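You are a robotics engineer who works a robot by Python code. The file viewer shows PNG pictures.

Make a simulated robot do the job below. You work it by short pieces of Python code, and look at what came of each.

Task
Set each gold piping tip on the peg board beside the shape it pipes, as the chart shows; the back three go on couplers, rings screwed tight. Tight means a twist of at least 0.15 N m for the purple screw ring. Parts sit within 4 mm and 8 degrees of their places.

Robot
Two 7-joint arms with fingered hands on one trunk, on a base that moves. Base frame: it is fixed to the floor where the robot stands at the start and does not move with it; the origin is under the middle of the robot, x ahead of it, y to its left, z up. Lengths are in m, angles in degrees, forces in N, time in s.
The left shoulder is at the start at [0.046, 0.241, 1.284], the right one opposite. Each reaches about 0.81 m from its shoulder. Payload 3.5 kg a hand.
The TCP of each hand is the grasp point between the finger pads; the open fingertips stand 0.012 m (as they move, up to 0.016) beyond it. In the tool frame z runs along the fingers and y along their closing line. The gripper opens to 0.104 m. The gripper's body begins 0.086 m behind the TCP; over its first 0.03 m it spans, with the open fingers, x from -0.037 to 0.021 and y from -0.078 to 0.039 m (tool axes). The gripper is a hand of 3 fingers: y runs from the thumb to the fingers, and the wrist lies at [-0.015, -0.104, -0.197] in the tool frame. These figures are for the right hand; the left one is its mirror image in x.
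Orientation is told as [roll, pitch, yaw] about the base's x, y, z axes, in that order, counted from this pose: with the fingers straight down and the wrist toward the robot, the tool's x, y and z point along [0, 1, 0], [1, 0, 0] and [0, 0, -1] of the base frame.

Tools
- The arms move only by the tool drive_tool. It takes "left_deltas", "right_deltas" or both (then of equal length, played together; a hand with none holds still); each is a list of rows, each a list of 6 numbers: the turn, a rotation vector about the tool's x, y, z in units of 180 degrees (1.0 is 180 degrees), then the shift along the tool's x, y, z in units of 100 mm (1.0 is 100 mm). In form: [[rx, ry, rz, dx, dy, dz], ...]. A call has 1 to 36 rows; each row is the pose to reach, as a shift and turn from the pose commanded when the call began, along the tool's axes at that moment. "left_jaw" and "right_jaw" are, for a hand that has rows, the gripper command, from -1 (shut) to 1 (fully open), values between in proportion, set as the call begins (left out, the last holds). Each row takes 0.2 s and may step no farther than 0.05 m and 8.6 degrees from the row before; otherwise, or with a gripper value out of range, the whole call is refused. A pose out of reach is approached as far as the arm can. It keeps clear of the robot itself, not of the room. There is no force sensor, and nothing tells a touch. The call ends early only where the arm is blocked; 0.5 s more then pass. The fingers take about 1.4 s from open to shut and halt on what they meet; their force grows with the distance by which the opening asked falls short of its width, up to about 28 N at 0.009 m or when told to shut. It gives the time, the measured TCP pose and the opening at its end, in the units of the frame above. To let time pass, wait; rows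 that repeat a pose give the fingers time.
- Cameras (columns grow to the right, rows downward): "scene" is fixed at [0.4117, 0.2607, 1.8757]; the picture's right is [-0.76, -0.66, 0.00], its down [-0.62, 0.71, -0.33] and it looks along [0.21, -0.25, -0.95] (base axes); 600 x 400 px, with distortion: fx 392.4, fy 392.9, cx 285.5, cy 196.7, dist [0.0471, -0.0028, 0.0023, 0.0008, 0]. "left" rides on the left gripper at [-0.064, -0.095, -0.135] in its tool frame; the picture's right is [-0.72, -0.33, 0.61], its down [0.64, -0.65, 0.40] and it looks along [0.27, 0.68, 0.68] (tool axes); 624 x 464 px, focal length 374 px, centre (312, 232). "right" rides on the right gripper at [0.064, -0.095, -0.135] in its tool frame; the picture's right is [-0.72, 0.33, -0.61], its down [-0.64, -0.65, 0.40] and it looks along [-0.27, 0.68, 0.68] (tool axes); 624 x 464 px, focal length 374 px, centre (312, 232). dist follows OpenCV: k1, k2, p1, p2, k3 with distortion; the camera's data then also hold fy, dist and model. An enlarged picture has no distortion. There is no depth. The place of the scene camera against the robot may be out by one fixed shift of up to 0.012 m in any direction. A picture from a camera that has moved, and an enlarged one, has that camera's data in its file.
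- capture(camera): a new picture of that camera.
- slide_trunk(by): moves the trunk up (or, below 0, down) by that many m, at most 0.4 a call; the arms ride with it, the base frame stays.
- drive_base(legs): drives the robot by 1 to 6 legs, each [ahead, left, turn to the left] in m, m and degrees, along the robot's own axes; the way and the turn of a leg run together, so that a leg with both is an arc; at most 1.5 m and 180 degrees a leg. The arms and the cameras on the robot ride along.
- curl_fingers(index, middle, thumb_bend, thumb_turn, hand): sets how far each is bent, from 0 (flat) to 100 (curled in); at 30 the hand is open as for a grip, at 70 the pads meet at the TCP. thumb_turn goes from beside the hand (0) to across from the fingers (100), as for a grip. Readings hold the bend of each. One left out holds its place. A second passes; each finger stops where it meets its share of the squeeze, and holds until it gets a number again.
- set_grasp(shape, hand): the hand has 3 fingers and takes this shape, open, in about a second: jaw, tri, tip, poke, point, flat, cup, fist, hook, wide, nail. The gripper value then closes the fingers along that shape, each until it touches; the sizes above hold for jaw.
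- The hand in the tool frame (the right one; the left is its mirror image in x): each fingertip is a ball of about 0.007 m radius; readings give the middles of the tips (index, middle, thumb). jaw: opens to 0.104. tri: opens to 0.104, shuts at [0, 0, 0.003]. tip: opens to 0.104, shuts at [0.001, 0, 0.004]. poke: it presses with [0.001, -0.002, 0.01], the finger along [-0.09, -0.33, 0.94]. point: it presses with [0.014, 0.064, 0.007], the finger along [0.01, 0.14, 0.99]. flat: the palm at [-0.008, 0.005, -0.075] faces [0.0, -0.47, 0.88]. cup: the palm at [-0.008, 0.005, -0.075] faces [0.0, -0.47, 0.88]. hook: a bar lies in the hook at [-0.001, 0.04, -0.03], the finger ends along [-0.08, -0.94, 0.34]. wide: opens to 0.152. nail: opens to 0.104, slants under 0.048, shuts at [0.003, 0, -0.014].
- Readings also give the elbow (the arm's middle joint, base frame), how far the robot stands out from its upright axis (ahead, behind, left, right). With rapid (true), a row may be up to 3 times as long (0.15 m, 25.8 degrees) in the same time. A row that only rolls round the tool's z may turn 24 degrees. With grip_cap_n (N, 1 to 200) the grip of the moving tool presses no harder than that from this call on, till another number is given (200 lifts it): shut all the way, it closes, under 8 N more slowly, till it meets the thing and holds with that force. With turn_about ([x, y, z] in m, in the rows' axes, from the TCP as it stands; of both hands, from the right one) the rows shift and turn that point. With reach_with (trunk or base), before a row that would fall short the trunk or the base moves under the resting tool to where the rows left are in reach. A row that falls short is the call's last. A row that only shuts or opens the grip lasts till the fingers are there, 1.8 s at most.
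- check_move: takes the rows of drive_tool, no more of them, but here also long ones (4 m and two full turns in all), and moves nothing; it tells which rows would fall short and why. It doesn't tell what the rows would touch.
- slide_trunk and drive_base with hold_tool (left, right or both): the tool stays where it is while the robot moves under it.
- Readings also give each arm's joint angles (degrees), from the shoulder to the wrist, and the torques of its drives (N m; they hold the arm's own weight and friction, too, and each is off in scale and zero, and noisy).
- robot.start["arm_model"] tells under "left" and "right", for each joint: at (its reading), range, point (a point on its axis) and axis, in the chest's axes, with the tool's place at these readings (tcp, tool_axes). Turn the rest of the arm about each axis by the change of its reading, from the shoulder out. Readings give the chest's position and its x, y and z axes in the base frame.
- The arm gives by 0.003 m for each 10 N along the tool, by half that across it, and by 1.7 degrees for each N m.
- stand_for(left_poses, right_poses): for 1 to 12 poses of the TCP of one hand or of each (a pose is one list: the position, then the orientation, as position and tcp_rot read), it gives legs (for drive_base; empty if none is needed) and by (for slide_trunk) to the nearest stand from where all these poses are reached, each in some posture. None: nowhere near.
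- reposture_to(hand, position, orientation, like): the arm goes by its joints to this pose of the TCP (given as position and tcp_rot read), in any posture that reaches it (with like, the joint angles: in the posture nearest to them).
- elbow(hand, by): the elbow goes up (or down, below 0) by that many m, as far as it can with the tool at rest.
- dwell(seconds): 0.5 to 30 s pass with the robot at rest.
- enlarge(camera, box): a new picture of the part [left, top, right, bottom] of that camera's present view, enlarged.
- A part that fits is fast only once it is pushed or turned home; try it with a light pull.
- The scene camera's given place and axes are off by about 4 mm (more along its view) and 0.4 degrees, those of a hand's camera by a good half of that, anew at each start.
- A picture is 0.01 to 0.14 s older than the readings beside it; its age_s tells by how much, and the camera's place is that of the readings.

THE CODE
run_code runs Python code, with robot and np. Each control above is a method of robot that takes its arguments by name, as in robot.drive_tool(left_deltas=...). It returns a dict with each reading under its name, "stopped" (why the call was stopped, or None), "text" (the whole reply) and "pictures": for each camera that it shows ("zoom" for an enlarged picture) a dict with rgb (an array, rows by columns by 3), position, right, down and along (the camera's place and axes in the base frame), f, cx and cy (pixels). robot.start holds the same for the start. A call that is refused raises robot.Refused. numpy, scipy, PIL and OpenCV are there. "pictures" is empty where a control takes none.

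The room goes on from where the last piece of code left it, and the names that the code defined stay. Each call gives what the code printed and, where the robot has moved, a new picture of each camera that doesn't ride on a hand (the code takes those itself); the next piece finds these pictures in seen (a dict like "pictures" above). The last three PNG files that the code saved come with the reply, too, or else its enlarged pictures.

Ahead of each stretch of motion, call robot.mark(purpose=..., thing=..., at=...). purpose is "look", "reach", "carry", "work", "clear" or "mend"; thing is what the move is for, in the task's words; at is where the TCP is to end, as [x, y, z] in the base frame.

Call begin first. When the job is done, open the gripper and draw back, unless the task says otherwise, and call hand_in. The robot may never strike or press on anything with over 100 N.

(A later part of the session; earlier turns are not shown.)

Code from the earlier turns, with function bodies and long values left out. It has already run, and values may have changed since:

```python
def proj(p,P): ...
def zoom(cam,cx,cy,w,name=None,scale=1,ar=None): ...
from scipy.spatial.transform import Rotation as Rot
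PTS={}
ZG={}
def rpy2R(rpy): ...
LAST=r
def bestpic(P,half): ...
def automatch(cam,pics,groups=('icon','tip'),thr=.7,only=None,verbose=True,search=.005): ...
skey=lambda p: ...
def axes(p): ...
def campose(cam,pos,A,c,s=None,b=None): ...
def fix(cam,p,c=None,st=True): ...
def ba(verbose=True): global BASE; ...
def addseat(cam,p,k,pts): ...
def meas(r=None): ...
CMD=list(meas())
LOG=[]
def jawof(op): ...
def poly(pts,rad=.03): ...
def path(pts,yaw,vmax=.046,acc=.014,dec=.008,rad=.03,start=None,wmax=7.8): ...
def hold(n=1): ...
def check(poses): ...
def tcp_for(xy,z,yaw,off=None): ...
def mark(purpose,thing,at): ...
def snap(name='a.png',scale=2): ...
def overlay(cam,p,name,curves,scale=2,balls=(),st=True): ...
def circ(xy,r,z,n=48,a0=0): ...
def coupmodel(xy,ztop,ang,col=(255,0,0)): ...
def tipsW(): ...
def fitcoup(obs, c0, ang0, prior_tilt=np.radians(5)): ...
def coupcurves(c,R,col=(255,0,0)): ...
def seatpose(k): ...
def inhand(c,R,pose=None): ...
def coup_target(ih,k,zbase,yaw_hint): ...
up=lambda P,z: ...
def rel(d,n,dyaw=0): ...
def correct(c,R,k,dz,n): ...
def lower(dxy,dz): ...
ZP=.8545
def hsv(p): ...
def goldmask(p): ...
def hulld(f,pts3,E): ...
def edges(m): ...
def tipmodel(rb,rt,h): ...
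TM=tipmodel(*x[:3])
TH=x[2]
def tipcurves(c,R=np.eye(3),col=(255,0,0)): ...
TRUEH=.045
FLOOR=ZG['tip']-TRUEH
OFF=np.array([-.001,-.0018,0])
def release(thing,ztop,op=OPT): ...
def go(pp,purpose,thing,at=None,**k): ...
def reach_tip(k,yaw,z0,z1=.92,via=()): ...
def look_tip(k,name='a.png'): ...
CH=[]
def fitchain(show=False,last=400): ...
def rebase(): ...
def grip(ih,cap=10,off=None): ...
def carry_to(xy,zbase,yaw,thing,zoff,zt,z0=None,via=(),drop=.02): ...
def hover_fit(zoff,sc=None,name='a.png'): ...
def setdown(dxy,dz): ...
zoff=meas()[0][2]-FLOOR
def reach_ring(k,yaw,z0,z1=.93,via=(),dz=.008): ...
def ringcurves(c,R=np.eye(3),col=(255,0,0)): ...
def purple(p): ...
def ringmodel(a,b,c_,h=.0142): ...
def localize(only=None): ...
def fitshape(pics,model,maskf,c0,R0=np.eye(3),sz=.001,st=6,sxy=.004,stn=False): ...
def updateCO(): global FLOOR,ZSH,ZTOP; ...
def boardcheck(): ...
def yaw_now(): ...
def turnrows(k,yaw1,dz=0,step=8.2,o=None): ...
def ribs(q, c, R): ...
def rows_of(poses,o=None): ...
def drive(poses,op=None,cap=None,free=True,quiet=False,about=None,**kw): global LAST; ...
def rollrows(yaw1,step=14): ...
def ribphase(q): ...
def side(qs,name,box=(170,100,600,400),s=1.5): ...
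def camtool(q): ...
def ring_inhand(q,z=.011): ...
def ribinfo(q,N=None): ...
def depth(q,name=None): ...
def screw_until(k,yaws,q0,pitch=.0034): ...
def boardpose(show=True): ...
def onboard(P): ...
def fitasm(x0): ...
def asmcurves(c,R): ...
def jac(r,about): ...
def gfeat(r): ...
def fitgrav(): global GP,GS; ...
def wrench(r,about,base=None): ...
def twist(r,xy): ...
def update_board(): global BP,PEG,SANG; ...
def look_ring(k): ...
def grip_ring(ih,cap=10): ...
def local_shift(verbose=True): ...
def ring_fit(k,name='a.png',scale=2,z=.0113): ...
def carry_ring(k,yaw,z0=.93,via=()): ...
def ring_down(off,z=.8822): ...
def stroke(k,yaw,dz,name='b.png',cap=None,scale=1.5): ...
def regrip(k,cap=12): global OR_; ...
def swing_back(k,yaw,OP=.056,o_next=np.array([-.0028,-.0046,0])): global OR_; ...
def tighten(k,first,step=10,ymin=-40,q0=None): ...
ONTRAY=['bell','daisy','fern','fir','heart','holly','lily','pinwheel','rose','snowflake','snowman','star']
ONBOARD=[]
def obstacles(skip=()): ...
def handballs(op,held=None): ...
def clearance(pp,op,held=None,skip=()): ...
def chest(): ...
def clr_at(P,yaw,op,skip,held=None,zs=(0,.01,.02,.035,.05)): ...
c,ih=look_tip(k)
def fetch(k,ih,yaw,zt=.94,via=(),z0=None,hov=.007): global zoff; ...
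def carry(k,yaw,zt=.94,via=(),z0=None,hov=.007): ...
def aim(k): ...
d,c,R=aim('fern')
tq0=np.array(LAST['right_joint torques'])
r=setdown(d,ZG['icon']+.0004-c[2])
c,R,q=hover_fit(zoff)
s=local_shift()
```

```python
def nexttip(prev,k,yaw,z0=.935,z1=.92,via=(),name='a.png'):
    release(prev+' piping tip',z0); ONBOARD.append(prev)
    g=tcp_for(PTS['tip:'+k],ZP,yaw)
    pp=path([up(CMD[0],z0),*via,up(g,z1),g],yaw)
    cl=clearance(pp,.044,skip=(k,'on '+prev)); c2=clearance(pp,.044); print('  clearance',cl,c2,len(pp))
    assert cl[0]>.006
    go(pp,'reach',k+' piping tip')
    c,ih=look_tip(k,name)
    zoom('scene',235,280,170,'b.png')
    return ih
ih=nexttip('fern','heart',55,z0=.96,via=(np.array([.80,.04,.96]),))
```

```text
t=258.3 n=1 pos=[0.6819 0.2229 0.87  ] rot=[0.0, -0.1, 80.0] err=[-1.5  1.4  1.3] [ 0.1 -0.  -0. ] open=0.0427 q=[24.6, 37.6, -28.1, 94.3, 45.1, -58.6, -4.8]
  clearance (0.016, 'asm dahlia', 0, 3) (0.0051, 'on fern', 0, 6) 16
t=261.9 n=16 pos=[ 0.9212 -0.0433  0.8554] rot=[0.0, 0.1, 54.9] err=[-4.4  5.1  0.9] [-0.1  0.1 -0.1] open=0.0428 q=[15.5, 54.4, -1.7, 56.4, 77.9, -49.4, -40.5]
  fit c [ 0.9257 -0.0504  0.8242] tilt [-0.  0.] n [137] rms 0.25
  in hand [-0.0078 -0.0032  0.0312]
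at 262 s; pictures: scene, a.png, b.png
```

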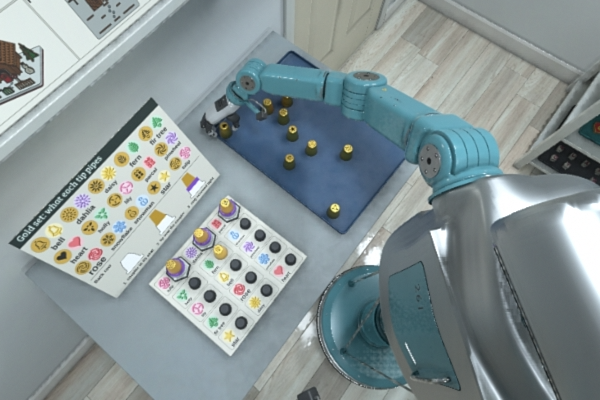

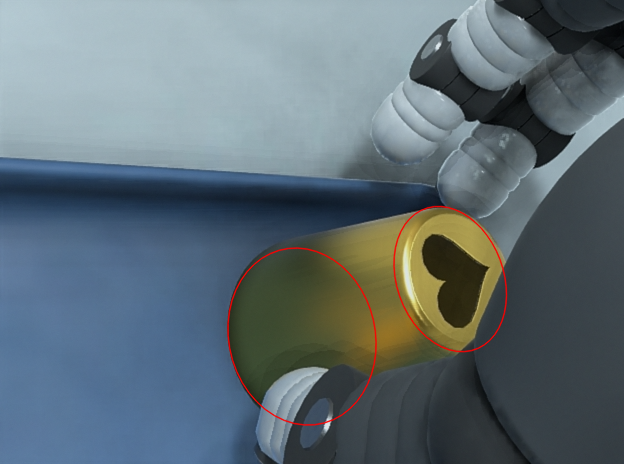

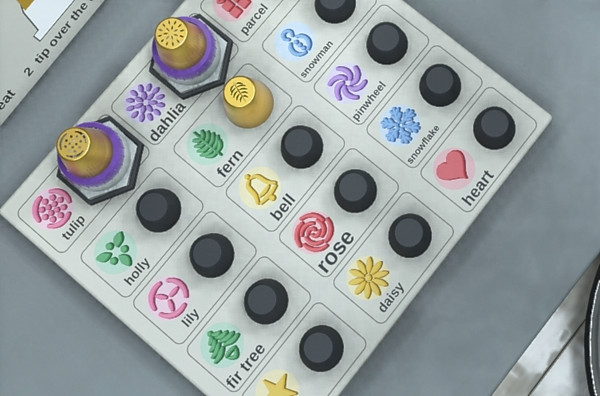

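```python
print(len(CH)); print(CMD[0],meas()[0])
for tp,tR,r in LOG[-14:]:
    print(r['t'],tp,r['right_position'],r['right_tcp_rot'],r['robot x, y, heading'],r['chest position'])
print(LAST['text'])
```

```text
121
[ 0.9099 -0.0311  0.8577] [ 0.9212 -0.0433  0.8554]
239.0 [0.7322 0.3266 0.8769] [0.7313, 0.3276, 0.8764] [-0.4, -0.2, 95.0] [0.1748, -0.0087, 50.9] [0.1899, 0.0106, 1.286]
240.7 [0.736  0.3278 0.8761] [0.7374, 0.3286, 0.8764] [-0.1, -0.2, 55.1] [0.1748, -0.0087, 50.9] [0.1878, 0.0092, 1.2868]
241.6 [0.737  0.3276 0.876 ] [0.7362, 0.3282, 0.8767] [0.1, -0.1, 45.2] [0.1748, -0.0086, 50.9] [0.188, 0.0093, 1.2867]
242.5 [0.738  0.3273 0.8759] [0.737, 0.3281, 0.8764] [0.3, -0.4, 35.5] [0.1748, -0.0087, 50.9] [0.1877, 0.0092, 1.2867]
243.3 [0.7385 0.327  0.8759] [0.7384, 0.3275, 0.8756] [0.1, -0.3, 29.2] [0.1748, -0.0087, 50.9] [0.1877, 0.0093, 1.2867]
244.1 [0.739  0.3267 0.8759] [0.7389, 0.3273, 0.8755] [0.3, -0.2, 23.5] [0.1748, -0.0087, 50.9] [0.1876, 0.0092, 1.2867]
244.9 [0.7395 0.3263 0.8759] [0.74, 0.3286, 0.8765] [-0.1, -0.1, 17.4] [0.1748, -0.0087, 50.9] [0.188, 0.0093, 1.2867]
246.4 [0.7395 0.3263 0.8759] [0.7402, 0.3261, 0.8755] [-0.3, -0.1, 17.0] [0.1748, -0.0087, 50.9] [0.188, 0.0089, 1.2867]
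250.1 [ 0.8606 -0.0523  0.8545] [0.8598, -0.0523, 0.8545] [0.2, 0.0, 80.1] [0.1748, -0.0087, 50.9] [0.1881, 0.009, 1.2865]
252.0 [ 0.8602 -0.0515  0.8546] [0.86, -0.0525, 0.8549] [0.2, 0.0, 80.1] [0.1748, -0.0087, 50.9] [0.1882, 0.009, 1.2865]
255.5 [0.6815 0.2221 0.8979] [0.6813, 0.2219, 0.8976] [0.0, -0.1, 80.0] [0.1748, -0.0087, 50.9] [0.1881, 0.0089, 1.2865]
256.9 [0.6834 0.2215 0.8687] [0.6819, 0.2228, 0.8697] [0.0, -0.1, 80.0] [0.1748, -0.0087, 50.9] [0.1881, 0.009, 1.2865]
258.3 [0.6834 0.2215 0.8687] [0.6819, 0.2229, 0.87] [0.0, -0.1, 80.0] [0.1748, -0.0087, 50.9] [0.1881, 0.009, 1.2865]
261.9 [ 0.9256 -0.0484  0.8545] [0.9212, -0.0433, 0.8554] [0.0, 0.1, 54.9] [0.1748, -0.0087, 50.9] [0.1881, 0.009, 1.2868]
t: 261.9
left_position: [0.3606, 0.4246, 1.1333]
left_tcp_rot: [0.0, 0.0, 50.9]
left_opening: 0.1035
left_shape: jaw
left_bend: [30.0, 30.0, 30.0, 97.0]
left_fingertips: [[-0.0063, 0.0582, 0.0032], [0.0108, 0.0586, 0.0047], [-0.0001, -0.0593, 0.0028]]
left_joint angles: [64.7, 27.8, -46.6, 124.1, 40.2, -115.1, 61.3]
left_joint torques: [11.77, -0.23, 4.42, 1.56, -0.44, 0.42, 0.0]
left_elbow: [0.0735, 0.4489, 1.1644]
right_position: [0.9212, -0.0433, 0.8554]
right_tcp_rot: [0.0, 0.1, 54.9]
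right_opening: 0.0428
right_shape: jaw
right_bend: [53.0, 53.0, 54.0, 100.0]
right_fingertips: [[0.0057, 0.0281, 0.0047], [-0.0118, 0.0286, 0.0038], [0.0003, -0.0308, 0.0033]]
right_joint angles: [15.5, 54.4, -1.7, 56.4, 77.9, -49.4, -40.5]
right_joint torques: [6.55, 11.11, 3.69, 3.04, 0.31, 0.51, 0.11]
right_elbow: [0.6164, -0.2329, 1.1196]
right joints allow a turn about the tool's z of: [130.0, -20.0]
trunk travel left (down, up): [-0.38, 0.374]
robot x, y, heading: [0.1748, -0.0087, 50.9]
stands out: [0.531, 0.24, 0.435, 0.679]
chest position: [0.1881, 0.009, 1.2868]
chest axes: [[0.6272, 0.7755, -0.0722], [-0.7776, 0.6288, 0.0], [0.0454, 0.0562, 0.9974]]
at 262 s; pictures: none, as the robot has not moved
```

```python
print([round(float(np.linalg.det(c[1]))**(1/3)-1,6) for c in CH[-12:]])
def ortho(M): return Rot.from_matrix(M).as_matrix()
def drive(poses,op=None,cap=None,free=True,quiet=False,about=None,**kw):
    global LAST
    CMD[1]=ortho(CMD[1]); poses=[(p,ortho(R_)) for p,R_ in poses]
    a=dict(right_deltas=rows_of(poses,about),**kw)
    if about is not None: a['turn_about']=[float(v) for v in about]
    if op is not None: a['right_jaw']=jawof(op)
    if cap is not None: a['grip_cap_n']=float(cap)
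    tp,tR=poses[-1]; dp,dR=CMD[1].T@(tp-CMD[0]),CMD[1].T@tR
    r=robot.drive_tool(**a); LAST=r; P,R=meas(); LOG.append((tp.copy(),tR.copy(),r))
    e=P-tp; er=Rot.from_matrix(R@tR.T).as_rotvec()
    if not quiet: print(f"t={r['t']} n={len(poses)} pos={P} rot={r['right_tcp_rot']} err={(e*1e3).round(1)} {np.degrees(er).round(1)} open={r['right_opening']} q={r['right_joint angles']}")
    if r['stopped']:
        print('STOPPED',r['stopped'],r['text']); rebase(); raise RuntimeError('stopped')
    cp_,cR_=CH[-1][:2]; CH.append((cp_+cR_@dp,ortho(cR_@dR),P,R,free))
    CMD[:]=fitchain() if free else [tp.copy(),tR.copy()]
    return r
# rebuild the chain with the shifts that were really sent
old=list(CH); sc=[float(np.linalg.det(c[1]))**(1/3) for c in old]
new=[(old[0][0],ortho(old[0][1]),*old[0][2:])]
for i in range(1,len(old)):
    dp=np.linalg.solve(old[i-1][1],old[i][0]-old[i-1][0])
    new.append((new[-1][0]+new[-1][1]@dp,ortho(old[i][1]),*old[i][2:]))
CH[:]=new
P_,R_=fitchain(show=True); print(P_,meas()[0])
```

```text
[-0.002434, -0.002558, -0.002683, -0.002807, -0.002932, -0.003057, -0.003181, -0.009513, -0.015805, -0.046669, -0.076565, -0.105523]
[-0.3708  0.8426  0.738 ] [-0.0316  0.0989 -0.0144]
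0 [0.7315 0.3227 0.8824] [-0.4 -0.8  0.2] [0.28 0.06 0.  ]
0 [0.7385 0.3249 0.8804] [-0.3 -0.4 -0.2] [ 0.02  0.09 -0.11]
0 [0.7385 0.3244 0.881 ] [-0.3 -0.9  0.4] [-0.   -0.01 -0.11]
0 [0.7322 0.3255 0.8803] [ 0.9 -0.7 -0.3] [ 0.12 -0.08  0.19]
0 [0.7325 0.3254 0.8801] [ 1.2 -0.8 -0.5] [ 0.02 -0.1   0.09]
0 [0.7412 0.3236 0.8797] [ 0.4 -0.4  0.2] [ 0.05 -0.24 -0.21]
0 [0.7414 0.3235 0.8797] [ 0.6 -0.5  0.2] [ 0.05 -0.24 -0.21]
0 [0.73   0.3258 0.8796] [-1.3 -0.4  0.1] [ 0.39  0.08 -0.01]
0 [0.7298 0.3261 0.8795] [-1.5 -0.1  0. ] [ 0.39  0.08 -0.01]
0 [0.7437 0.3245 0.879 ] [1.4 0.1 0.6] [-0.11  0.01 -0.11]
0 [0.7434 0.3243 0.8786] [ 1.1 -0.1  0.2] [-0.13 -0.09 -0.01]
0 [0.7326 0.3262 0.8793] [1.3 0.  0.9] [ 0.33 -0.14  0.09]
0 [0.7325 0.3265 0.8793] [1.2 0.3 0.9] [ 0.23 -0.16 -0.01]
0 [0.7417 0.3234 0.879 ] [ 0.1 -0.3  2.1] [-0.   -0.42 -0.01]
0 [0.7425 0.3224 0.8773] [ 0.9 -1.3  0.4] [-0.1  -0.39  0.09]
0 [0.7312 0.3275 0.8761] [-0.8  0.8 -0.8] [ 0.23 -0.39  0.09]
0 [0.7313 0.3276 0.8764] [-0.7  0.9 -0.5] [ 0.23 -0.39 -0.01]
0 [0.7374 0.3286 0.8764] [1.5 0.7 0.3] [ 0.11 -0.2   0.09]
0 [0.7362 0.3282 0.8767] [-0.7  0.4  0.7] [ 0.15 -0.01  0.19]
0 [0.737  0.3281 0.8764] [-0.8  0.7  0.5] [ 0.48 -0.16  0.5 ]
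0 [0.7384 0.3275 0.8756] [ 0.   0.4 -0.3] [ 0.24 -0.22  0.19]
0 [0.7389 0.3273 0.8755] [-0.   0.5 -0.4] [ 0.36 -0.08  0.5 ]
0 [0.74   0.3286 0.8765] [0.6 2.2 0.6] [-0.06 -0.14  0.39]
0 [0.7402 0.3261 0.8755] [ 0.8 -0.3 -0.4] [-0.25 -0.19 -0.01]
1 [ 0.8598 -0.0523  0.8545] [-0.6 -0.1  0. ] [0.03 0.18 0.09]
0 [ 0.86   -0.0525  0.8549] [-0.4 -0.3  0.4] [0.03 0.18 0.09]
1 [0.6813 0.2219 0.8976] [-0.8  1.1 -0. ] [ 0.1  -0.02 -0.  ]
0 [0.6819 0.2228 0.8697] [-0.6  0.2 -0.1] [ 0.1  -0.02 -0.  ]
0 [0.6819 0.2229 0.87  ] [-0.6  0.3  0.2] [ 0.1  -0.02 -0.  ]
1 [ 0.9212 -0.0433  0.8554] [-0.7  0.9 -0.6] [-0.08  0.05 -0.1 ]
[ 0.9219 -0.0442  0.856 ] [ 0.9212 -0.0433  0.8554]
at 262 s; pictures: none, as the robot has not moved
```

```python
CMD[:]=fitchain()
g=tcp_for(PTS['tip:heart'],ZP,55); T=rpy2R([0,0,55])
mark('reach','heart piping tip',g)
drive([(CMD[0]*.4+g*.6,T),(g,T)])
c,ih=look_tip('heart')
```

```text
t=262.6 n=2 pos=[ 0.9254 -0.048   0.8536] rot=[-0.1, 0.0, 54.8] err=[-0.2  0.4 -0.9] [-0.1 -0.1 -0.2] open=0.0428 q=[16.6, 54.1, -1.7, 54.3, 78.4, -49.7, -42.5]
  fit c [ 0.9251 -0.0491  0.8243] tilt [0.3 0.4] n [207] rms 0.22
  in hand [-0.0003 -0.001   0.0293]
at 263 s; pictures: scene, a.png
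```

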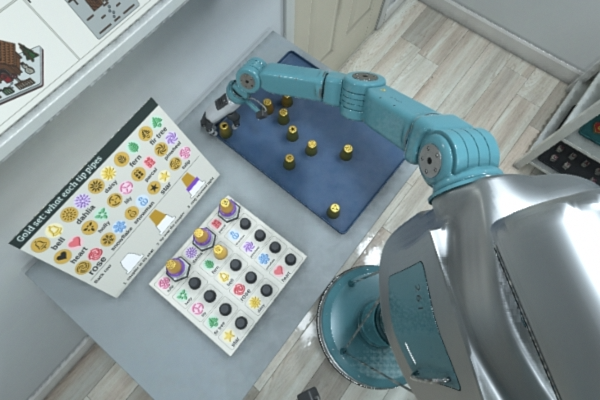

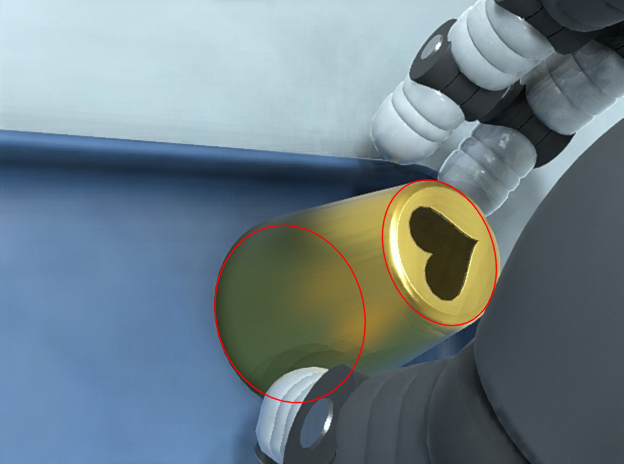

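```python
d,c,R=fetch('heart',ih,110,zt=.935)
```

```text
t=263.9 n=1 pos=[ 0.9253 -0.0479  0.8537] rot=[-0.1, 0.1, 54.8] err=[-0.3  0.5 -0.8] [-0.1 -0.  -0.2] open=0.0217 q=[16.5, 54.2, -1.7, 54.4, 78.4, -49.7, -42.4]
   [[0.0061, 0.0172, 0.0037], [-0.0106, 0.0181, 0.0043], [0.0001, -0.0213, 0.0029]]
  clearance (0.0234, 'peg snowflake', 15, 17) 16
t=267.6 n=16 pos=[0.53   0.1149 0.8956] rot=[0.1, -0.1, 110.0] err=[-0.2  0.6 -1.1] [0.1 0.1 0. ] open=0.0204 q=[0.3, 50.7, -22.1, 127.5, 56.0, -60.8, -19.9]
  fit c [0.5308 0.1135 0.8665] tilt [-0.   1.2] n [151] rms 0.25
  in hand [-0.0003 -0.0016  0.0291]
Traceback (most recent call last):
  File "code107", line 15, in carry
    return aim(k)
  File "code108", line 2, in aim
    c,R,q=hover_fit(zoff); s=local_shift()
                             ~~~~~~~~~~~^^
  File "code87", line 11, in local_shift
    m=match('right',p,n,.0105,.008)
  File "code20", line 13, in match
    t,ok=ortho(rc,rp,P,half,res)
         ~~~~~^^^^^^^^^^^^^^^^^^
TypeError: ortho() takes 1 positional argument but 5 were given
at 268 s; pictures: scene, 474_zoom.png, 475_zoom.png, 476_zoom.png
```

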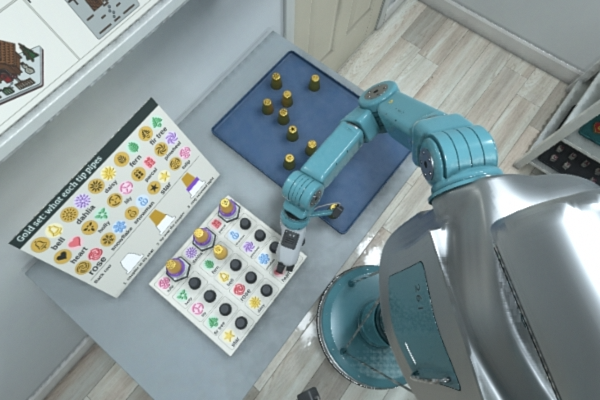

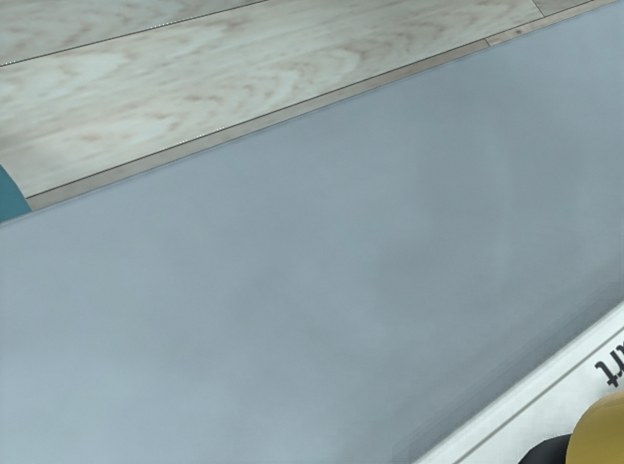

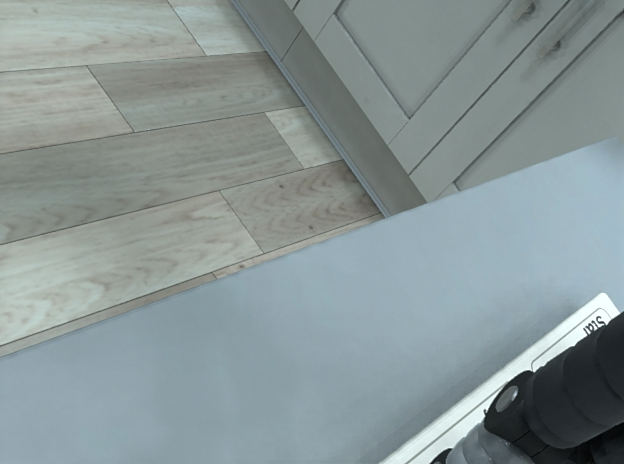

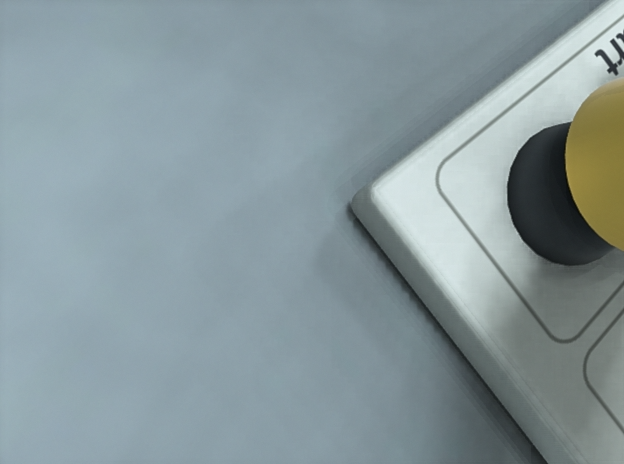

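```python
import linecache
src=''.join(linecache.cache['code20'][2]); exec(src[src.index('def ortho('):src.index('def match(')],globals())
def onorm(M): return Rot.from_matrix(M).as_matrix()
def drive(poses,op=None,cap=None,free=True,quiet=False,about=None,**kw):
    global LAST
    CMD[1]=onorm(CMD[1]); poses=[(p,onorm(R_)) for p,R_ in poses]
    a=dict(right_deltas=rows_of(poses,about),**kw)
    if about is not None: a['turn_about']=[float(v) for v in about]
    if op is not None: a['right_jaw']=jawof(op)
    if cap is not None: a['grip_cap_n']=float(cap)
    tp,tR=poses[-1]; dp,dR=CMD[1].T@(tp-CMD[0]),CMD[1].T@tR
    r=robot.drive_tool(**a); LAST=r; P,R=meas(); LOG.append((tp.copy(),tR.copy(),r))
    e=P-tp; er=Rot.from_matrix(R@tR.T).as_rotvec()
    if not quiet: print(f"t={r['t']} n={len(poses)} pos={P} rot={r['right_tcp_rot']} err={(e*1e3).round(1)} {np.degrees(er).round(1)} open={r['right_opening']} q={r['right_joint angles']}")
    if r['stopped']:
        print('STOPPED',r['stopped'],r['text']); rebase(); raise RuntimeError('stopped')
    cp_,cR_=CH[-1][:2]; CH.append((cp_+cR_@dp,onorm(cR_@dR),P,R,free))
    CMD[:]=fitchain() if free else [tp.copy(),tR.copy()]
    return r
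d,c,R=aim('heart')
```

```text
fit c [0.5308 0.1137 0.8664] tilt [-0.   1.2] n [147] rms 0.22
  in hand [-0.0004 -0.0015  0.0292]
  to peg [ 0.9 -0.7] base z 0.8687 by arm [ 0.2 -0.6]
at 268 s; pictures: a.png
```

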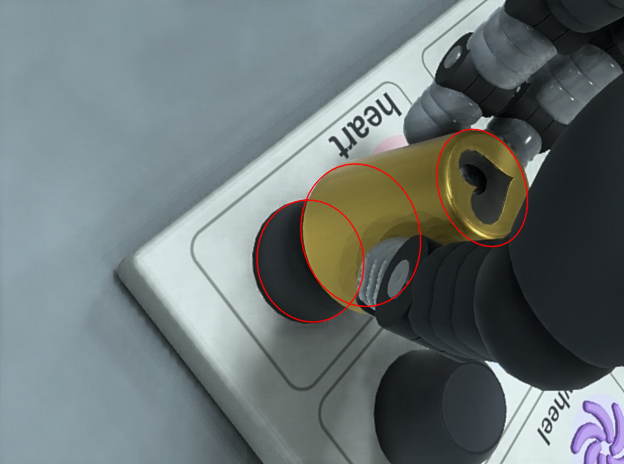

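```python
def place(k,d,c):
    tq0=np.array(LAST['right_joint torques'])
    r=setdown(d,ZG['icon']+.0002-c[2])
    print('  dtorque',np.array(r['right_joint torques'])-tq0)
    c2,R2,q=hover_fit(zoff); e=(c2-up(PEG[k],ZG['icon']))*1e3; print('  seated',e.round(1))
    assert np.abs(e[:2]).max()<3.5 and e[2]<2.5
place('heart',d*.4,c)
ih=nexttip('heart','snowflake',30,z0=.925,z1=.925)
```

```text
t=269.0 n=5 pos=[0.531  0.1136 0.8687] rot=[0.3, -0.2, 109.9] err=[ 0.5 -0.5 -0. ] [ 0.1  0.4 -0.1] open=0.0204 q=[-0.9, 49.2, -23.9, 123.2, 55.0, -57.2, -23.2]
  dtorque [-0.15  1.23  0.78 -1.28 -0.53  0.07 -0.15]
  fit c [0.529  0.113  0.8393] tilt [0.7 2.2] n [148] rms 0.18
  in hand [ 0.002  -0.      0.0294]
  seated [-2.7 -0.   1.1]
t=270.7 n=1 pos=[0.532  0.115  0.8669] rot=[0.2, -0.1, 109.9] err=[ 1.5  0.9 -1.8] [ 0.   0.2 -0.1] open=0.0425 q=[-0.9, 49.2, -23.9, 123.0, 54.9, -57.1, -23.5]
  clearance (0.032, 'snowman', 18, 7) (0.0056, 'snowflake', 18, 6) 19
t=274.8 n=19 pos=[ 0.9241 -0.2745  0.8544] rot=[0.1, -0.3, 30.0] err=[-0.5 -1.1 -0.1] [ 0.2 -0.2  0. ] open=0.0421 q=[-15.3, 57.6, 29.9, 48.5, 88.0, -45.3, -44.1]
  fit c [ 0.9236 -0.274   0.8231] tilt [-0.   0.8] n [208] rms 0.29
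  in hand [ 0.0006 -0.0003  0.0313]
at 275 s; pictures: scene, a.png, b.png
```

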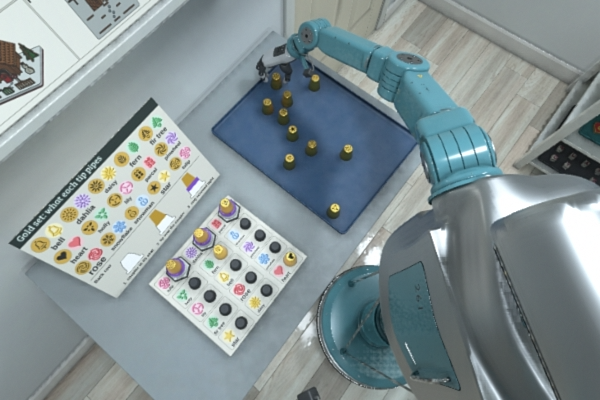

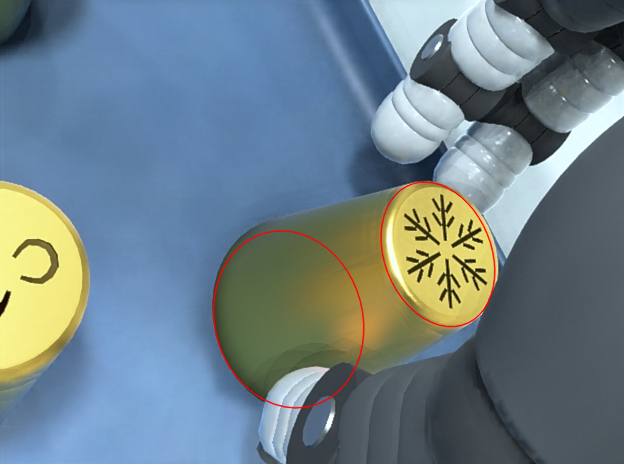

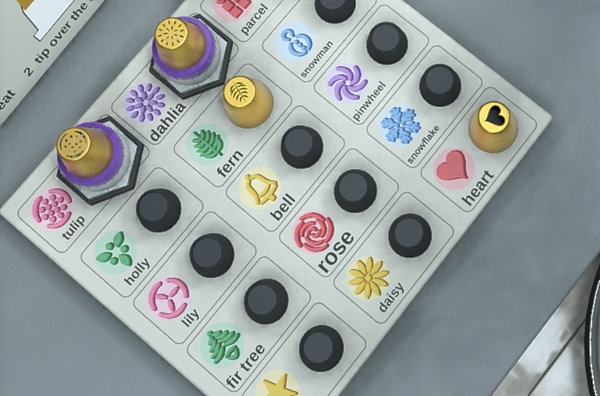

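```python
def scenecheck(ks,name=None):
    for k in ks:
        P=up(PEG[k],ZG['icon']); p0=zoom('scene',235,280,170); uv=proj(fix('scene',p0),(P+[0,0,.02])[None])[0]
        cx,cy=235+(uv[0]-300)*170/600,280+(uv[1]-200)*170/600
        q=zoom('scene',cx,cy,100)
        c,R=fitshape([('scene',q)],TM,goldmask,P+[0,0,TRUEH-TH],sz=.0002,st=1.)
        print(k,'off',((c+[0,0,TH-TRUEH]-P)*1e3).round(1))
        if name: overlay('scene',q,name,tipcurves(c,R),st=False,scale=1)
scenecheck(['fern','heart'],'c.png')
boardpose()
def place(k,d,c):
    tq0=np.array(LAST['right_joint torques'])
    r=setdown(d,ZG['icon']+.0007-c[2])
    print('  dtorque',np.array(r['right_joint torques'])-tq0)
    c2,R2,q=hover_fit(zoff); e=(c2-up(PEG[k],ZG['icon']))*1e3; print('  seated',e.round(1))
    assert np.abs(e[:2]).max()<3.5 and e[2]<2.8
d,c,R=fetch('snowflake',ih,100,zt=.935)
```

```text
fit c [0.6818 0.22   0.8382] tilt [0.4 2.6] n [50] rms 0.24
fern off [-0.4 -0.2  0. ]
  fit c [0.5316 0.1146 0.8382] tilt [2.2 1.2] n [48] rms 0.29
heart off [-0.1  1.6  0. ]
board turn -0.73 shift [ 1.5662 -1.7732] n 19 res 0.1615449970236993
t=275.7 n=2 pos=[ 0.9257 -0.2733  0.8545] rot=[0.0, -0.3, 30.0] err=[ 0.8 -1.5  0. ] [ 0.1 -0.3  0. ] open=0.0198 q=[-15.0, 57.6, 29.7, 48.5, 87.9, -45.2, -44.0]
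   [[0.0069, 0.0178, 0.0053], [-0.0107, 0.02, 0.0038], [0.0001, -0.0205, 0.004]]
  clearance (0.0177, 'on heart', 17, 10) 18
t=279.8 n=18 pos=[0.5833 0.1163 0.8966] rot=[-0.2, -0.1, 100.1] err=[ 1.2 -0.5 -0.9] [ 0.1 -0.2  0.1] open=0.0203 q=[3.2, 57.4, -22.9, 123.4, 56.9, -54.0, -11.4]
  fit c [0.5842 0.1161 0.8666] tilt [-0.2  0.3] n [152] rms 0.22
  in hand [-0.0007 -0.0004  0.03  ]
  to peg [-0.8 -0.9] base z 0.8689 by arm [-1.2  0.5]
at 280 s; pictures: scene, c.png, a.png
```

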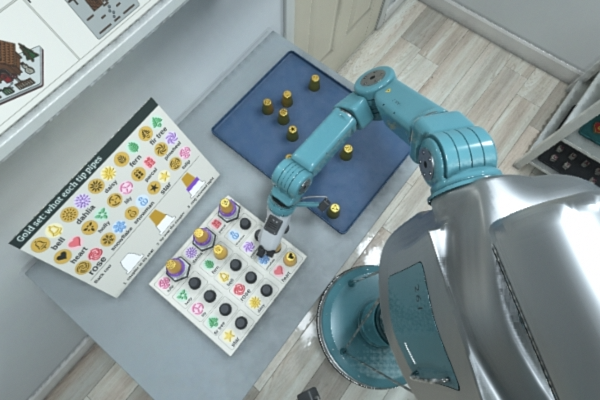

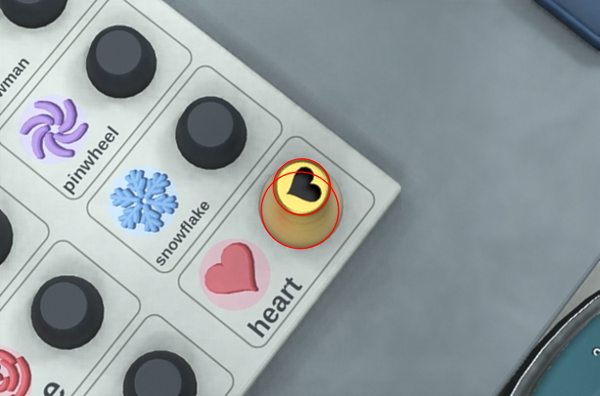

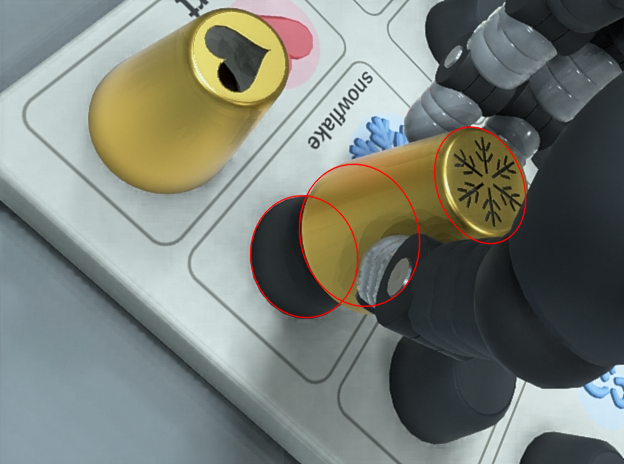

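```python
place('snowflake',d*.8,c)
ih=nexttip('snowflake','snowman',40,z0=.925,z1=.925)
```

```text
t=281.0 n=5 pos=[0.5818 0.1155 0.869 ] rot=[-0.2, -0.1, 100.0] err=[ 0.3 -0.6 -0.8] [ 0.1 -0.2 -0. ] open=0.0203 q=[2.1, 55.1, -25.0, 119.4, 55.1, -50.8, -14.2]
  dtorque [-0.11 -0.15 -0.21  0.43 -0.02 -0.04 -0.01]
  fit c [0.5824 0.1154 0.839 ] tilt [0.5 0.7] n [149] rms 0.23
  in hand [-0.0005 -0.0003  0.03  ]
  seated [-0.9  0.2  0.8]
t=282.4 n=1 pos=[0.582  0.1155 0.8692] rot=[-0.2, -0.1, 100.0] err=[ 0.5 -0.6 -0.6] [ 0.1 -0.2 -0. ] open=0.0416 q=[2.1, 55.1, -25.0, 119.5, 55.0, -50.8, -14.1]
  clearance (0.0093, 'rose', 16, 1) (0.0056, 'snowman', 16, 6) 17
t=286.4 n=17 pos=[ 0.8591 -0.2469  0.8549] rot=[0.2, -0.1, 39.8] err=[1.  0.9 0.4] [ 0.2  0.1 -0.2] open=0.0416 q=[-32.2, 49.4, 40.9, 71.5, 85.0, -47.2, -42.0]
  fit c [ 0.8575 -0.2492  0.8243] tilt [-0.1  0.7] n [193] rms 0.23
  in hand [-0.0009 -0.0027  0.0306]
at 286 s; pictures: scene, a.png, b.png
```

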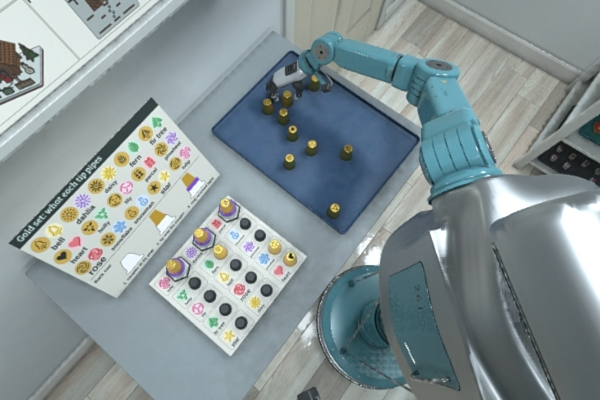

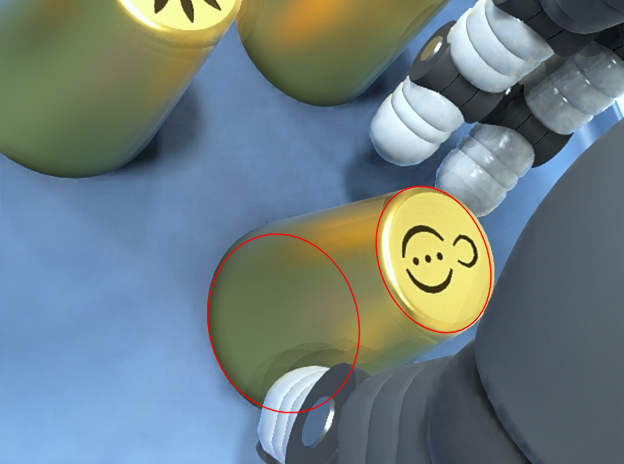

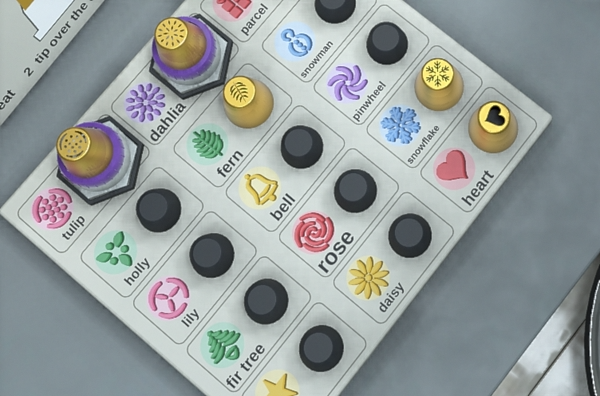

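```python
d,c,R=fetch('snowman',ih,88,zt=.94,via=(np.array([.69,.03,.94]),))
```

```text
t=287.6 n=1 pos=[ 0.8591 -0.2465  0.8554] rot=[0.1, -0.1, 39.8] err=[1.  1.3 0.9] [ 0.1 -0.  -0.2] open=0.0218 q=[-32.3, 49.4, 40.9, 71.7, 84.9, -47.1, -41.8]
   [[0.0064, 0.0156, 0.004], [-0.0112, 0.0155, 0.0037], [0.0002, -0.0229, 0.0031]]
  clearance (0.0148, 'asm parcel', 15, 16) 16
t=291.2 n=16 pos=[0.6865 0.1227 0.8998] rot=[0.0, 0.0, 87.8] err=[0.7 0.7 1.4] [-0.  -0.  -0.2] open=0.0182 q=[9.8, 57.5, -19.6, 108.1, 63.8, -53.1, -14.1]
  fit c [0.687  0.119  0.8687] tilt [-0.  -0.4] n [156] rms 0.17
  in hand [-0.0006 -0.0037  0.0311]
  local shift [-0.3  0.2] n 1
  to peg [-0.5  1.4] base z 0.871 by arm [-0.7 -0.7]
at 291 s; pictures: scene, a.png
```

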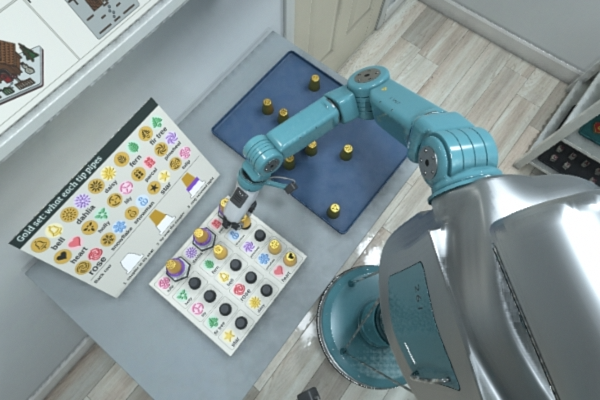

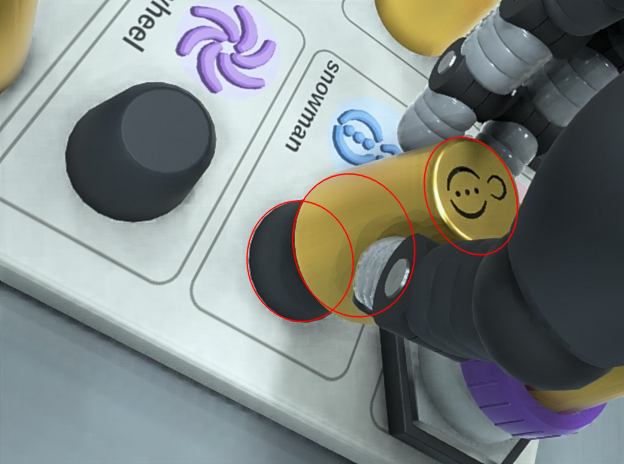

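```python
place('snowman',d*.8,c)
ih=nexttip('snowman','bell',45,z0=.935,z1=.925,via=(np.array([.70,.02,.94]),))
```

```text
t=292.5 n=5 pos=[0.6851 0.1239 0.8709] rot=[-0.1, -0.1, 87.8] err=[-0.4  0.7  2.2] [ 0.1 -0.1 -0.2] open=0.0188 q=[9.4, 54.7, -21.5, 104.1, 62.3, -50.2, -16.9]
  dtorque [-1.93 -0.55 -1.01 -0.59 -0.15 -0.06 -0.07]
  fit c [0.6853 0.1206 0.8399] tilt [1.7 0.6] n [151] rms 0.19
  in hand [-0.0003 -0.0033  0.031 ]
  seated [-1.5  0.5  1.7]
t=293.9 n=1 pos=[0.6851 0.1235 0.8694] rot=[-0.1, 0.0, 87.8] err=[-0.4  0.3  0.7] [-0.  -0.1 -0.2] open=0.0428 q=[9.4, 54.5, -21.6, 104.0, 62.1, -50.1, -16.9]
  clearance (0.0232, 'asm parcel', 3, 3) (0.0041, 'on snowman', 0, 6) 18
t=297.8 n=18 pos=[ 0.8316 -0.3474  0.8532] rot=[-0.1, -0.1, 44.8] err=[ 0.8 -1.9 -1.3] [-0.  -0.1 -0.2] open=0.0436 q=[-33.1, 47.2, 53.9, 55.4, 94.0, -60.3, -69.8]
  fit c [ 0.8297 -0.3487  0.8239] tilt [-0.5  0.1] n [189] rms 0.25
  in hand [ 0.0005 -0.0023  0.0293]
at 298 s; pictures: scene, a.png, b.png
```

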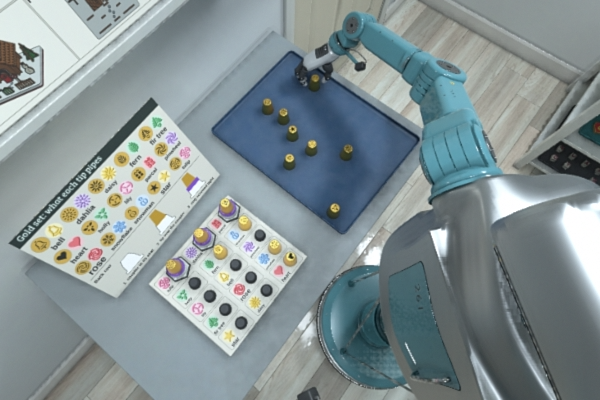

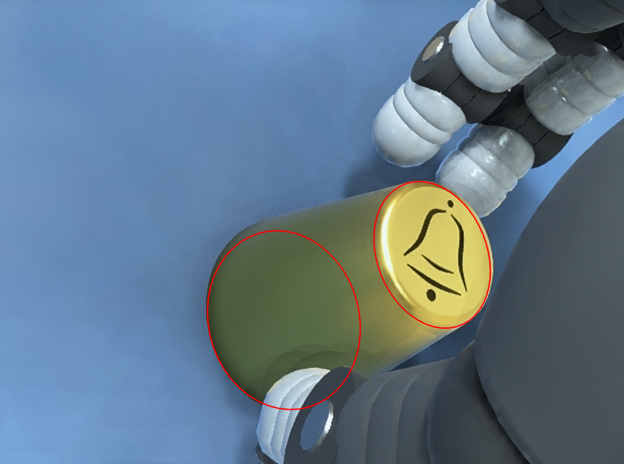

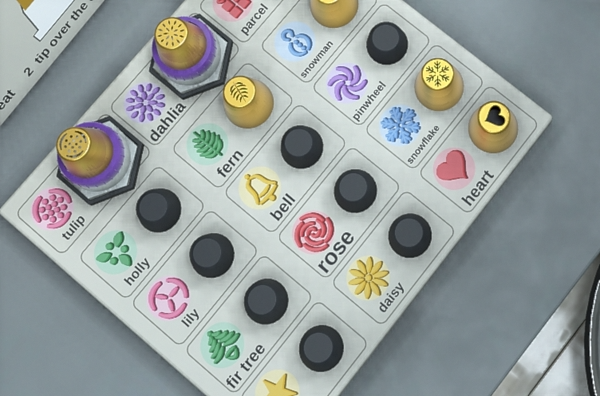

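```python
def place(k,d,c):
    tq0=np.array(LAST['right_joint torques'])
    r=setdown(d,ZG['icon']+.0013-c[2])
    print('  dtorque',np.array(r['right_joint torques'])-tq0)
    c2,R2,q=hover_fit(zoff); e=(c2-up(PEG[k],ZG['icon']))*1e3; print('  seated',e.round(1))
    assert np.abs(e[:2]).max()<3.5 and e[2]<3.0
d,c,R=fetch('bell',ih,80,zt=.94)
```

```text
t=298.7 n=2 pos=[ 0.83   -0.3466  0.8545] rot=[-0.1, -0.1, 44.8] err=[ 0.3 -1.6  0.1] [-0.  -0.1 -0.2] open=0.0245 q=[-33.5, 46.9, 54.1, 56.0, 93.9, -60.2, -69.6]
   [[0.0057, 0.0183, 0.0036], [-0.0116, 0.0192, 0.0048], [-0.0003, -0.0219, 0.0024]]
  clearance (0.0185, 'on fern', 19, 16) 20
t=303.2 n=20 pos=[0.6288 0.2192 0.8979] rot=[0.2, 0.2, 80.2] err=[-0.8 -0.4  0.4] [-0.2  0.2  0.2] open=0.021 q=[20.2, 35.7, -26.1, 107.9, 38.0, -67.2, 3.5]
  fit c [0.6312 0.218  0.8678] tilt [-2. -1.] n [145] rms 0.25
  in hand [-0.0027 -0.0007  0.0301]
  local shift [-0.   0.4] n 2
  to peg [-1.   0.1] base z 0.8701 by arm [0.8 0.4]
at 303 s; pictures: scene, a.png
```

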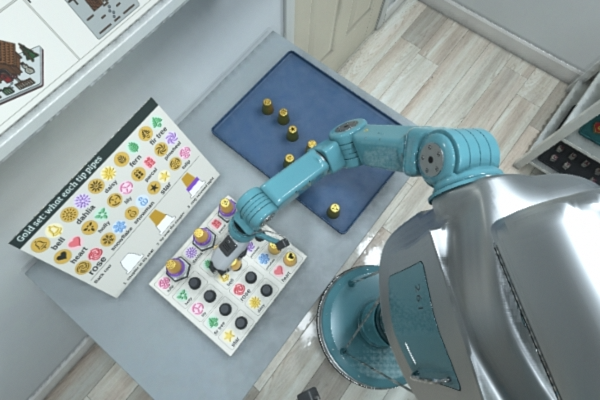

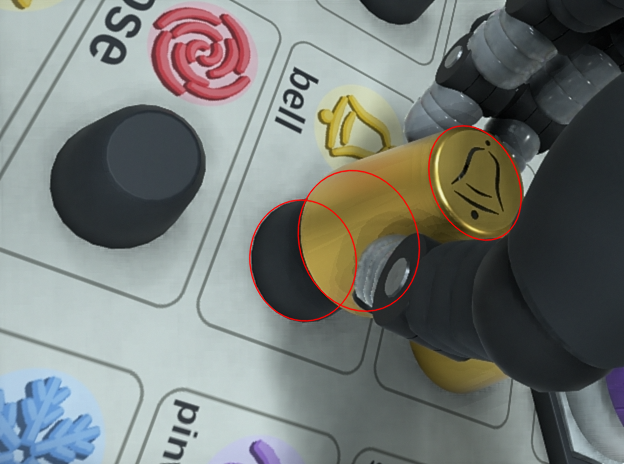

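```python
place('bell',d*.6,c)
ih=nexttip('bell','daisy',72,z0=.94,z1=.93,via=(np.array([.66,.06,.94]),))
```

```text
t=304.5 n=5 pos=[0.6288 0.2187 0.8695] rot=[0.2, 0.1, 80.1] err=[-0.2 -0.9  0.3] [-0.1  0.2  0.1] open=0.021 q=[18.4, 34.6, -27.1, 104.1, 36.6, -62.5, 1.8]
  dtorque [-0.48  0.04 -0.35  0.09  0.09 -0.17 -0.05]
  fit c [0.6299 0.2195 0.8395] tilt [-0.4 -0.1] n [153] rms 0.26
  in hand [-0.0011  0.001   0.03  ]
  seated [-0.4  1.8  1.2]
t=305.9 n=1 pos=[0.6285 0.2184 0.8692] rot=[0.2, 0.2, 80.1] err=[-0.5 -1.2 -0. ] [-0.2  0.2  0.1] open=0.0417 q=[18.4, 34.6, -27.2, 104.1, 36.6, -62.6, 1.8]
  clearance (0.0214, 'rose', 16, 3) (0.0055, 'on bell', 0, 6) 17
t=309.6 n=17 pos=[ 0.825  -0.1929  0.8541] rot=[-0.1, 0.1, 72.0] err=[-0.5  1.7 -0.4] [-0.1 -0.1  0. ] open=0.0419 q=[-28.0, 53.5, 33.8, 69.9, 98.2, -60.3, -71.8]
  fit c [ 0.8266 -0.1969  0.8245] tilt [-0.9  1.2] n [195] rms 0.25
  in hand [-0.0027 -0.0033  0.0296]
at 310 s; pictures: scene, a.png, b.png
```

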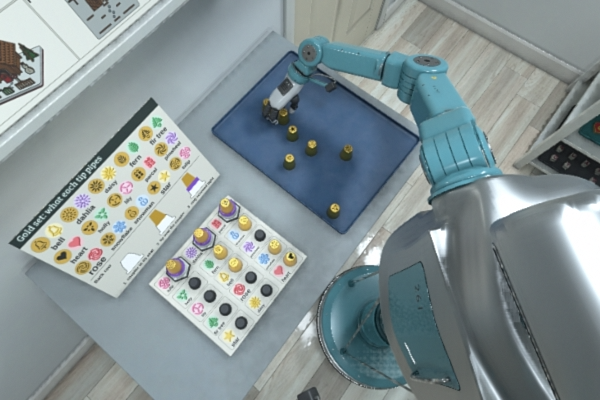

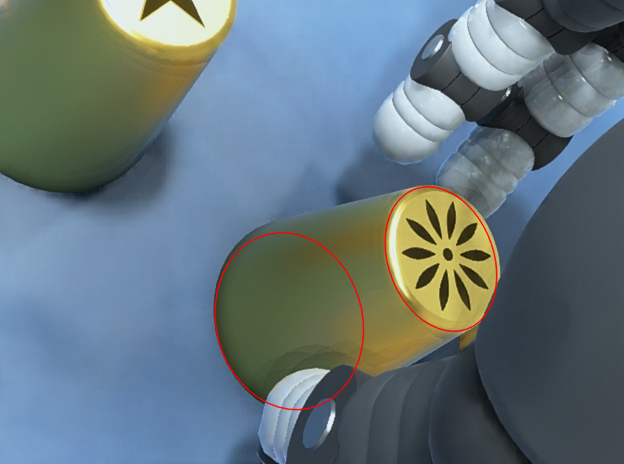

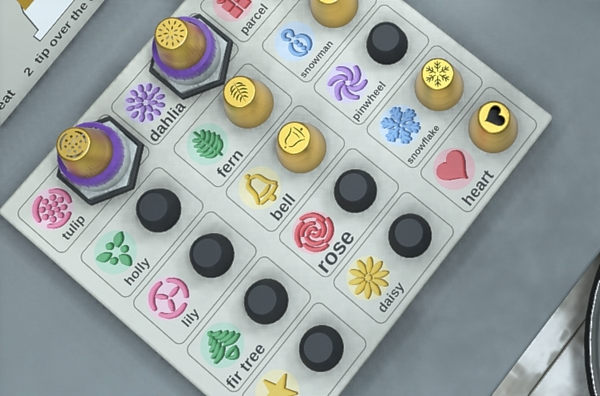

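```python
d,c,R=fetch('daisy',ih,95,zt=.942)
```

```text
t=310.5 n=2 pos=[ 0.8266 -0.1954  0.8544] rot=[-0.1, 0.1, 72.0] err=[ 0.2  0.7 -0.1] [-0.1 -0.1 -0. ] open=0.0222 q=[-27.7, 53.7, 33.7, 69.4, 98.2, -60.5, -72.2]
   [[0.0054, 0.0183, 0.0048], [-0.0108, 0.0185, 0.004], [-0.0003, -0.0207, 0.0037]]
  clearance (0.02, 'rose', 0, 3) 18
t=314.5 n=18 pos=[0.5246 0.2142 0.8979] rot=[0.2, 0.0, 94.9] err=[-1.  -0.2  0.5] [-0.   0.2 -0.1] open=0.0185 q=[17.9, 35.6, -35.6, 119.0, 37.0, -68.4, 2.5]
  fit c [0.5246 0.2137 0.8678] tilt [-0.  -0.9] n [147] rms 0.22
  in hand [-0.0001 -0.0005  0.0301]
  to peg [ 2.2 -1. ] base z 0.8701 by arm [1.  0.2]
at 314 s; pictures: scene, a.png
```

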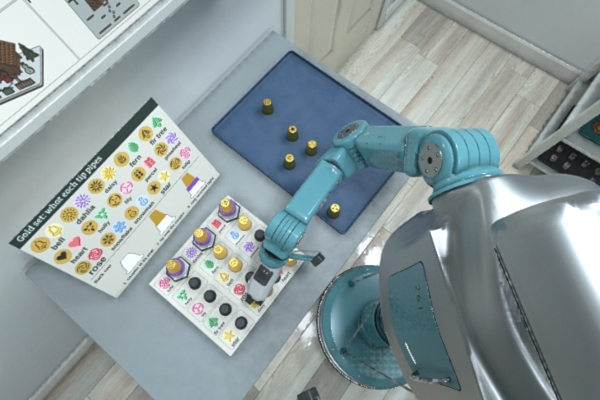

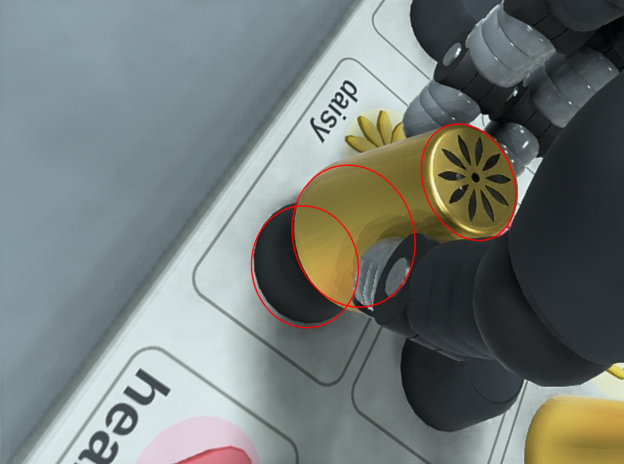

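```python
place('daisy',np.array([.0017,-.0003]),c)
ih=nexttip('daisy','rose',60,z0=.935,z1=.925)
```

```text
t=315.9 n=5 pos=[0.5281 0.2125 0.8691] rot=[0.3, -0.1, 94.9] err=[ 0.8 -1.6 -0.1] [ 0.1  0.3 -0.1] open=0.0185 q=[16.1, 35.1, -36.5, 114.7, 36.0, -63.3, 0.1]
  dtorque [-0.29  1.59  0.33 -0.37 -0.27 -0.25 -0.07]
  fit c [0.5263 0.2129 0.8391] tilt [0.9 1.7] n [165] rms 0.22
  in hand [0.0016 0.0005 0.03  ]
  seated [-0.4  0.3  0.9]
t=317.2 n=1 pos=[0.5282 0.2126 0.8683] rot=[0.2, 0.0, 94.9] err=[ 0.9 -1.5 -0.9] [-0.   0.2 -0.1] open=0.0436 q=[16.0, 35.1, -36.6, 114.6, 35.8, -63.3, 0.2]
  clearance (0.0334, 'peg rose', 0, 3) (0.0056, 'rose', 18, 6) 19
t=321.5 n=19 pos=[ 0.8845 -0.1875  0.8556] rot=[0.1, -0.2, 60.2] err=[0.4 1.3 1.1] [ 0.2 -0.   0.2] open=0.0436 q=[-15.4, 60.0, 20.5, 56.7, 102.0, -53.1, -65.9]
  fit c [ 0.884  -0.19    0.8242] tilt [-0.7  1.3] n [210] rms 0.25
  in hand [-0.0009 -0.0025  0.0314]
at 321 s; pictures: scene, a.png, b.png
```

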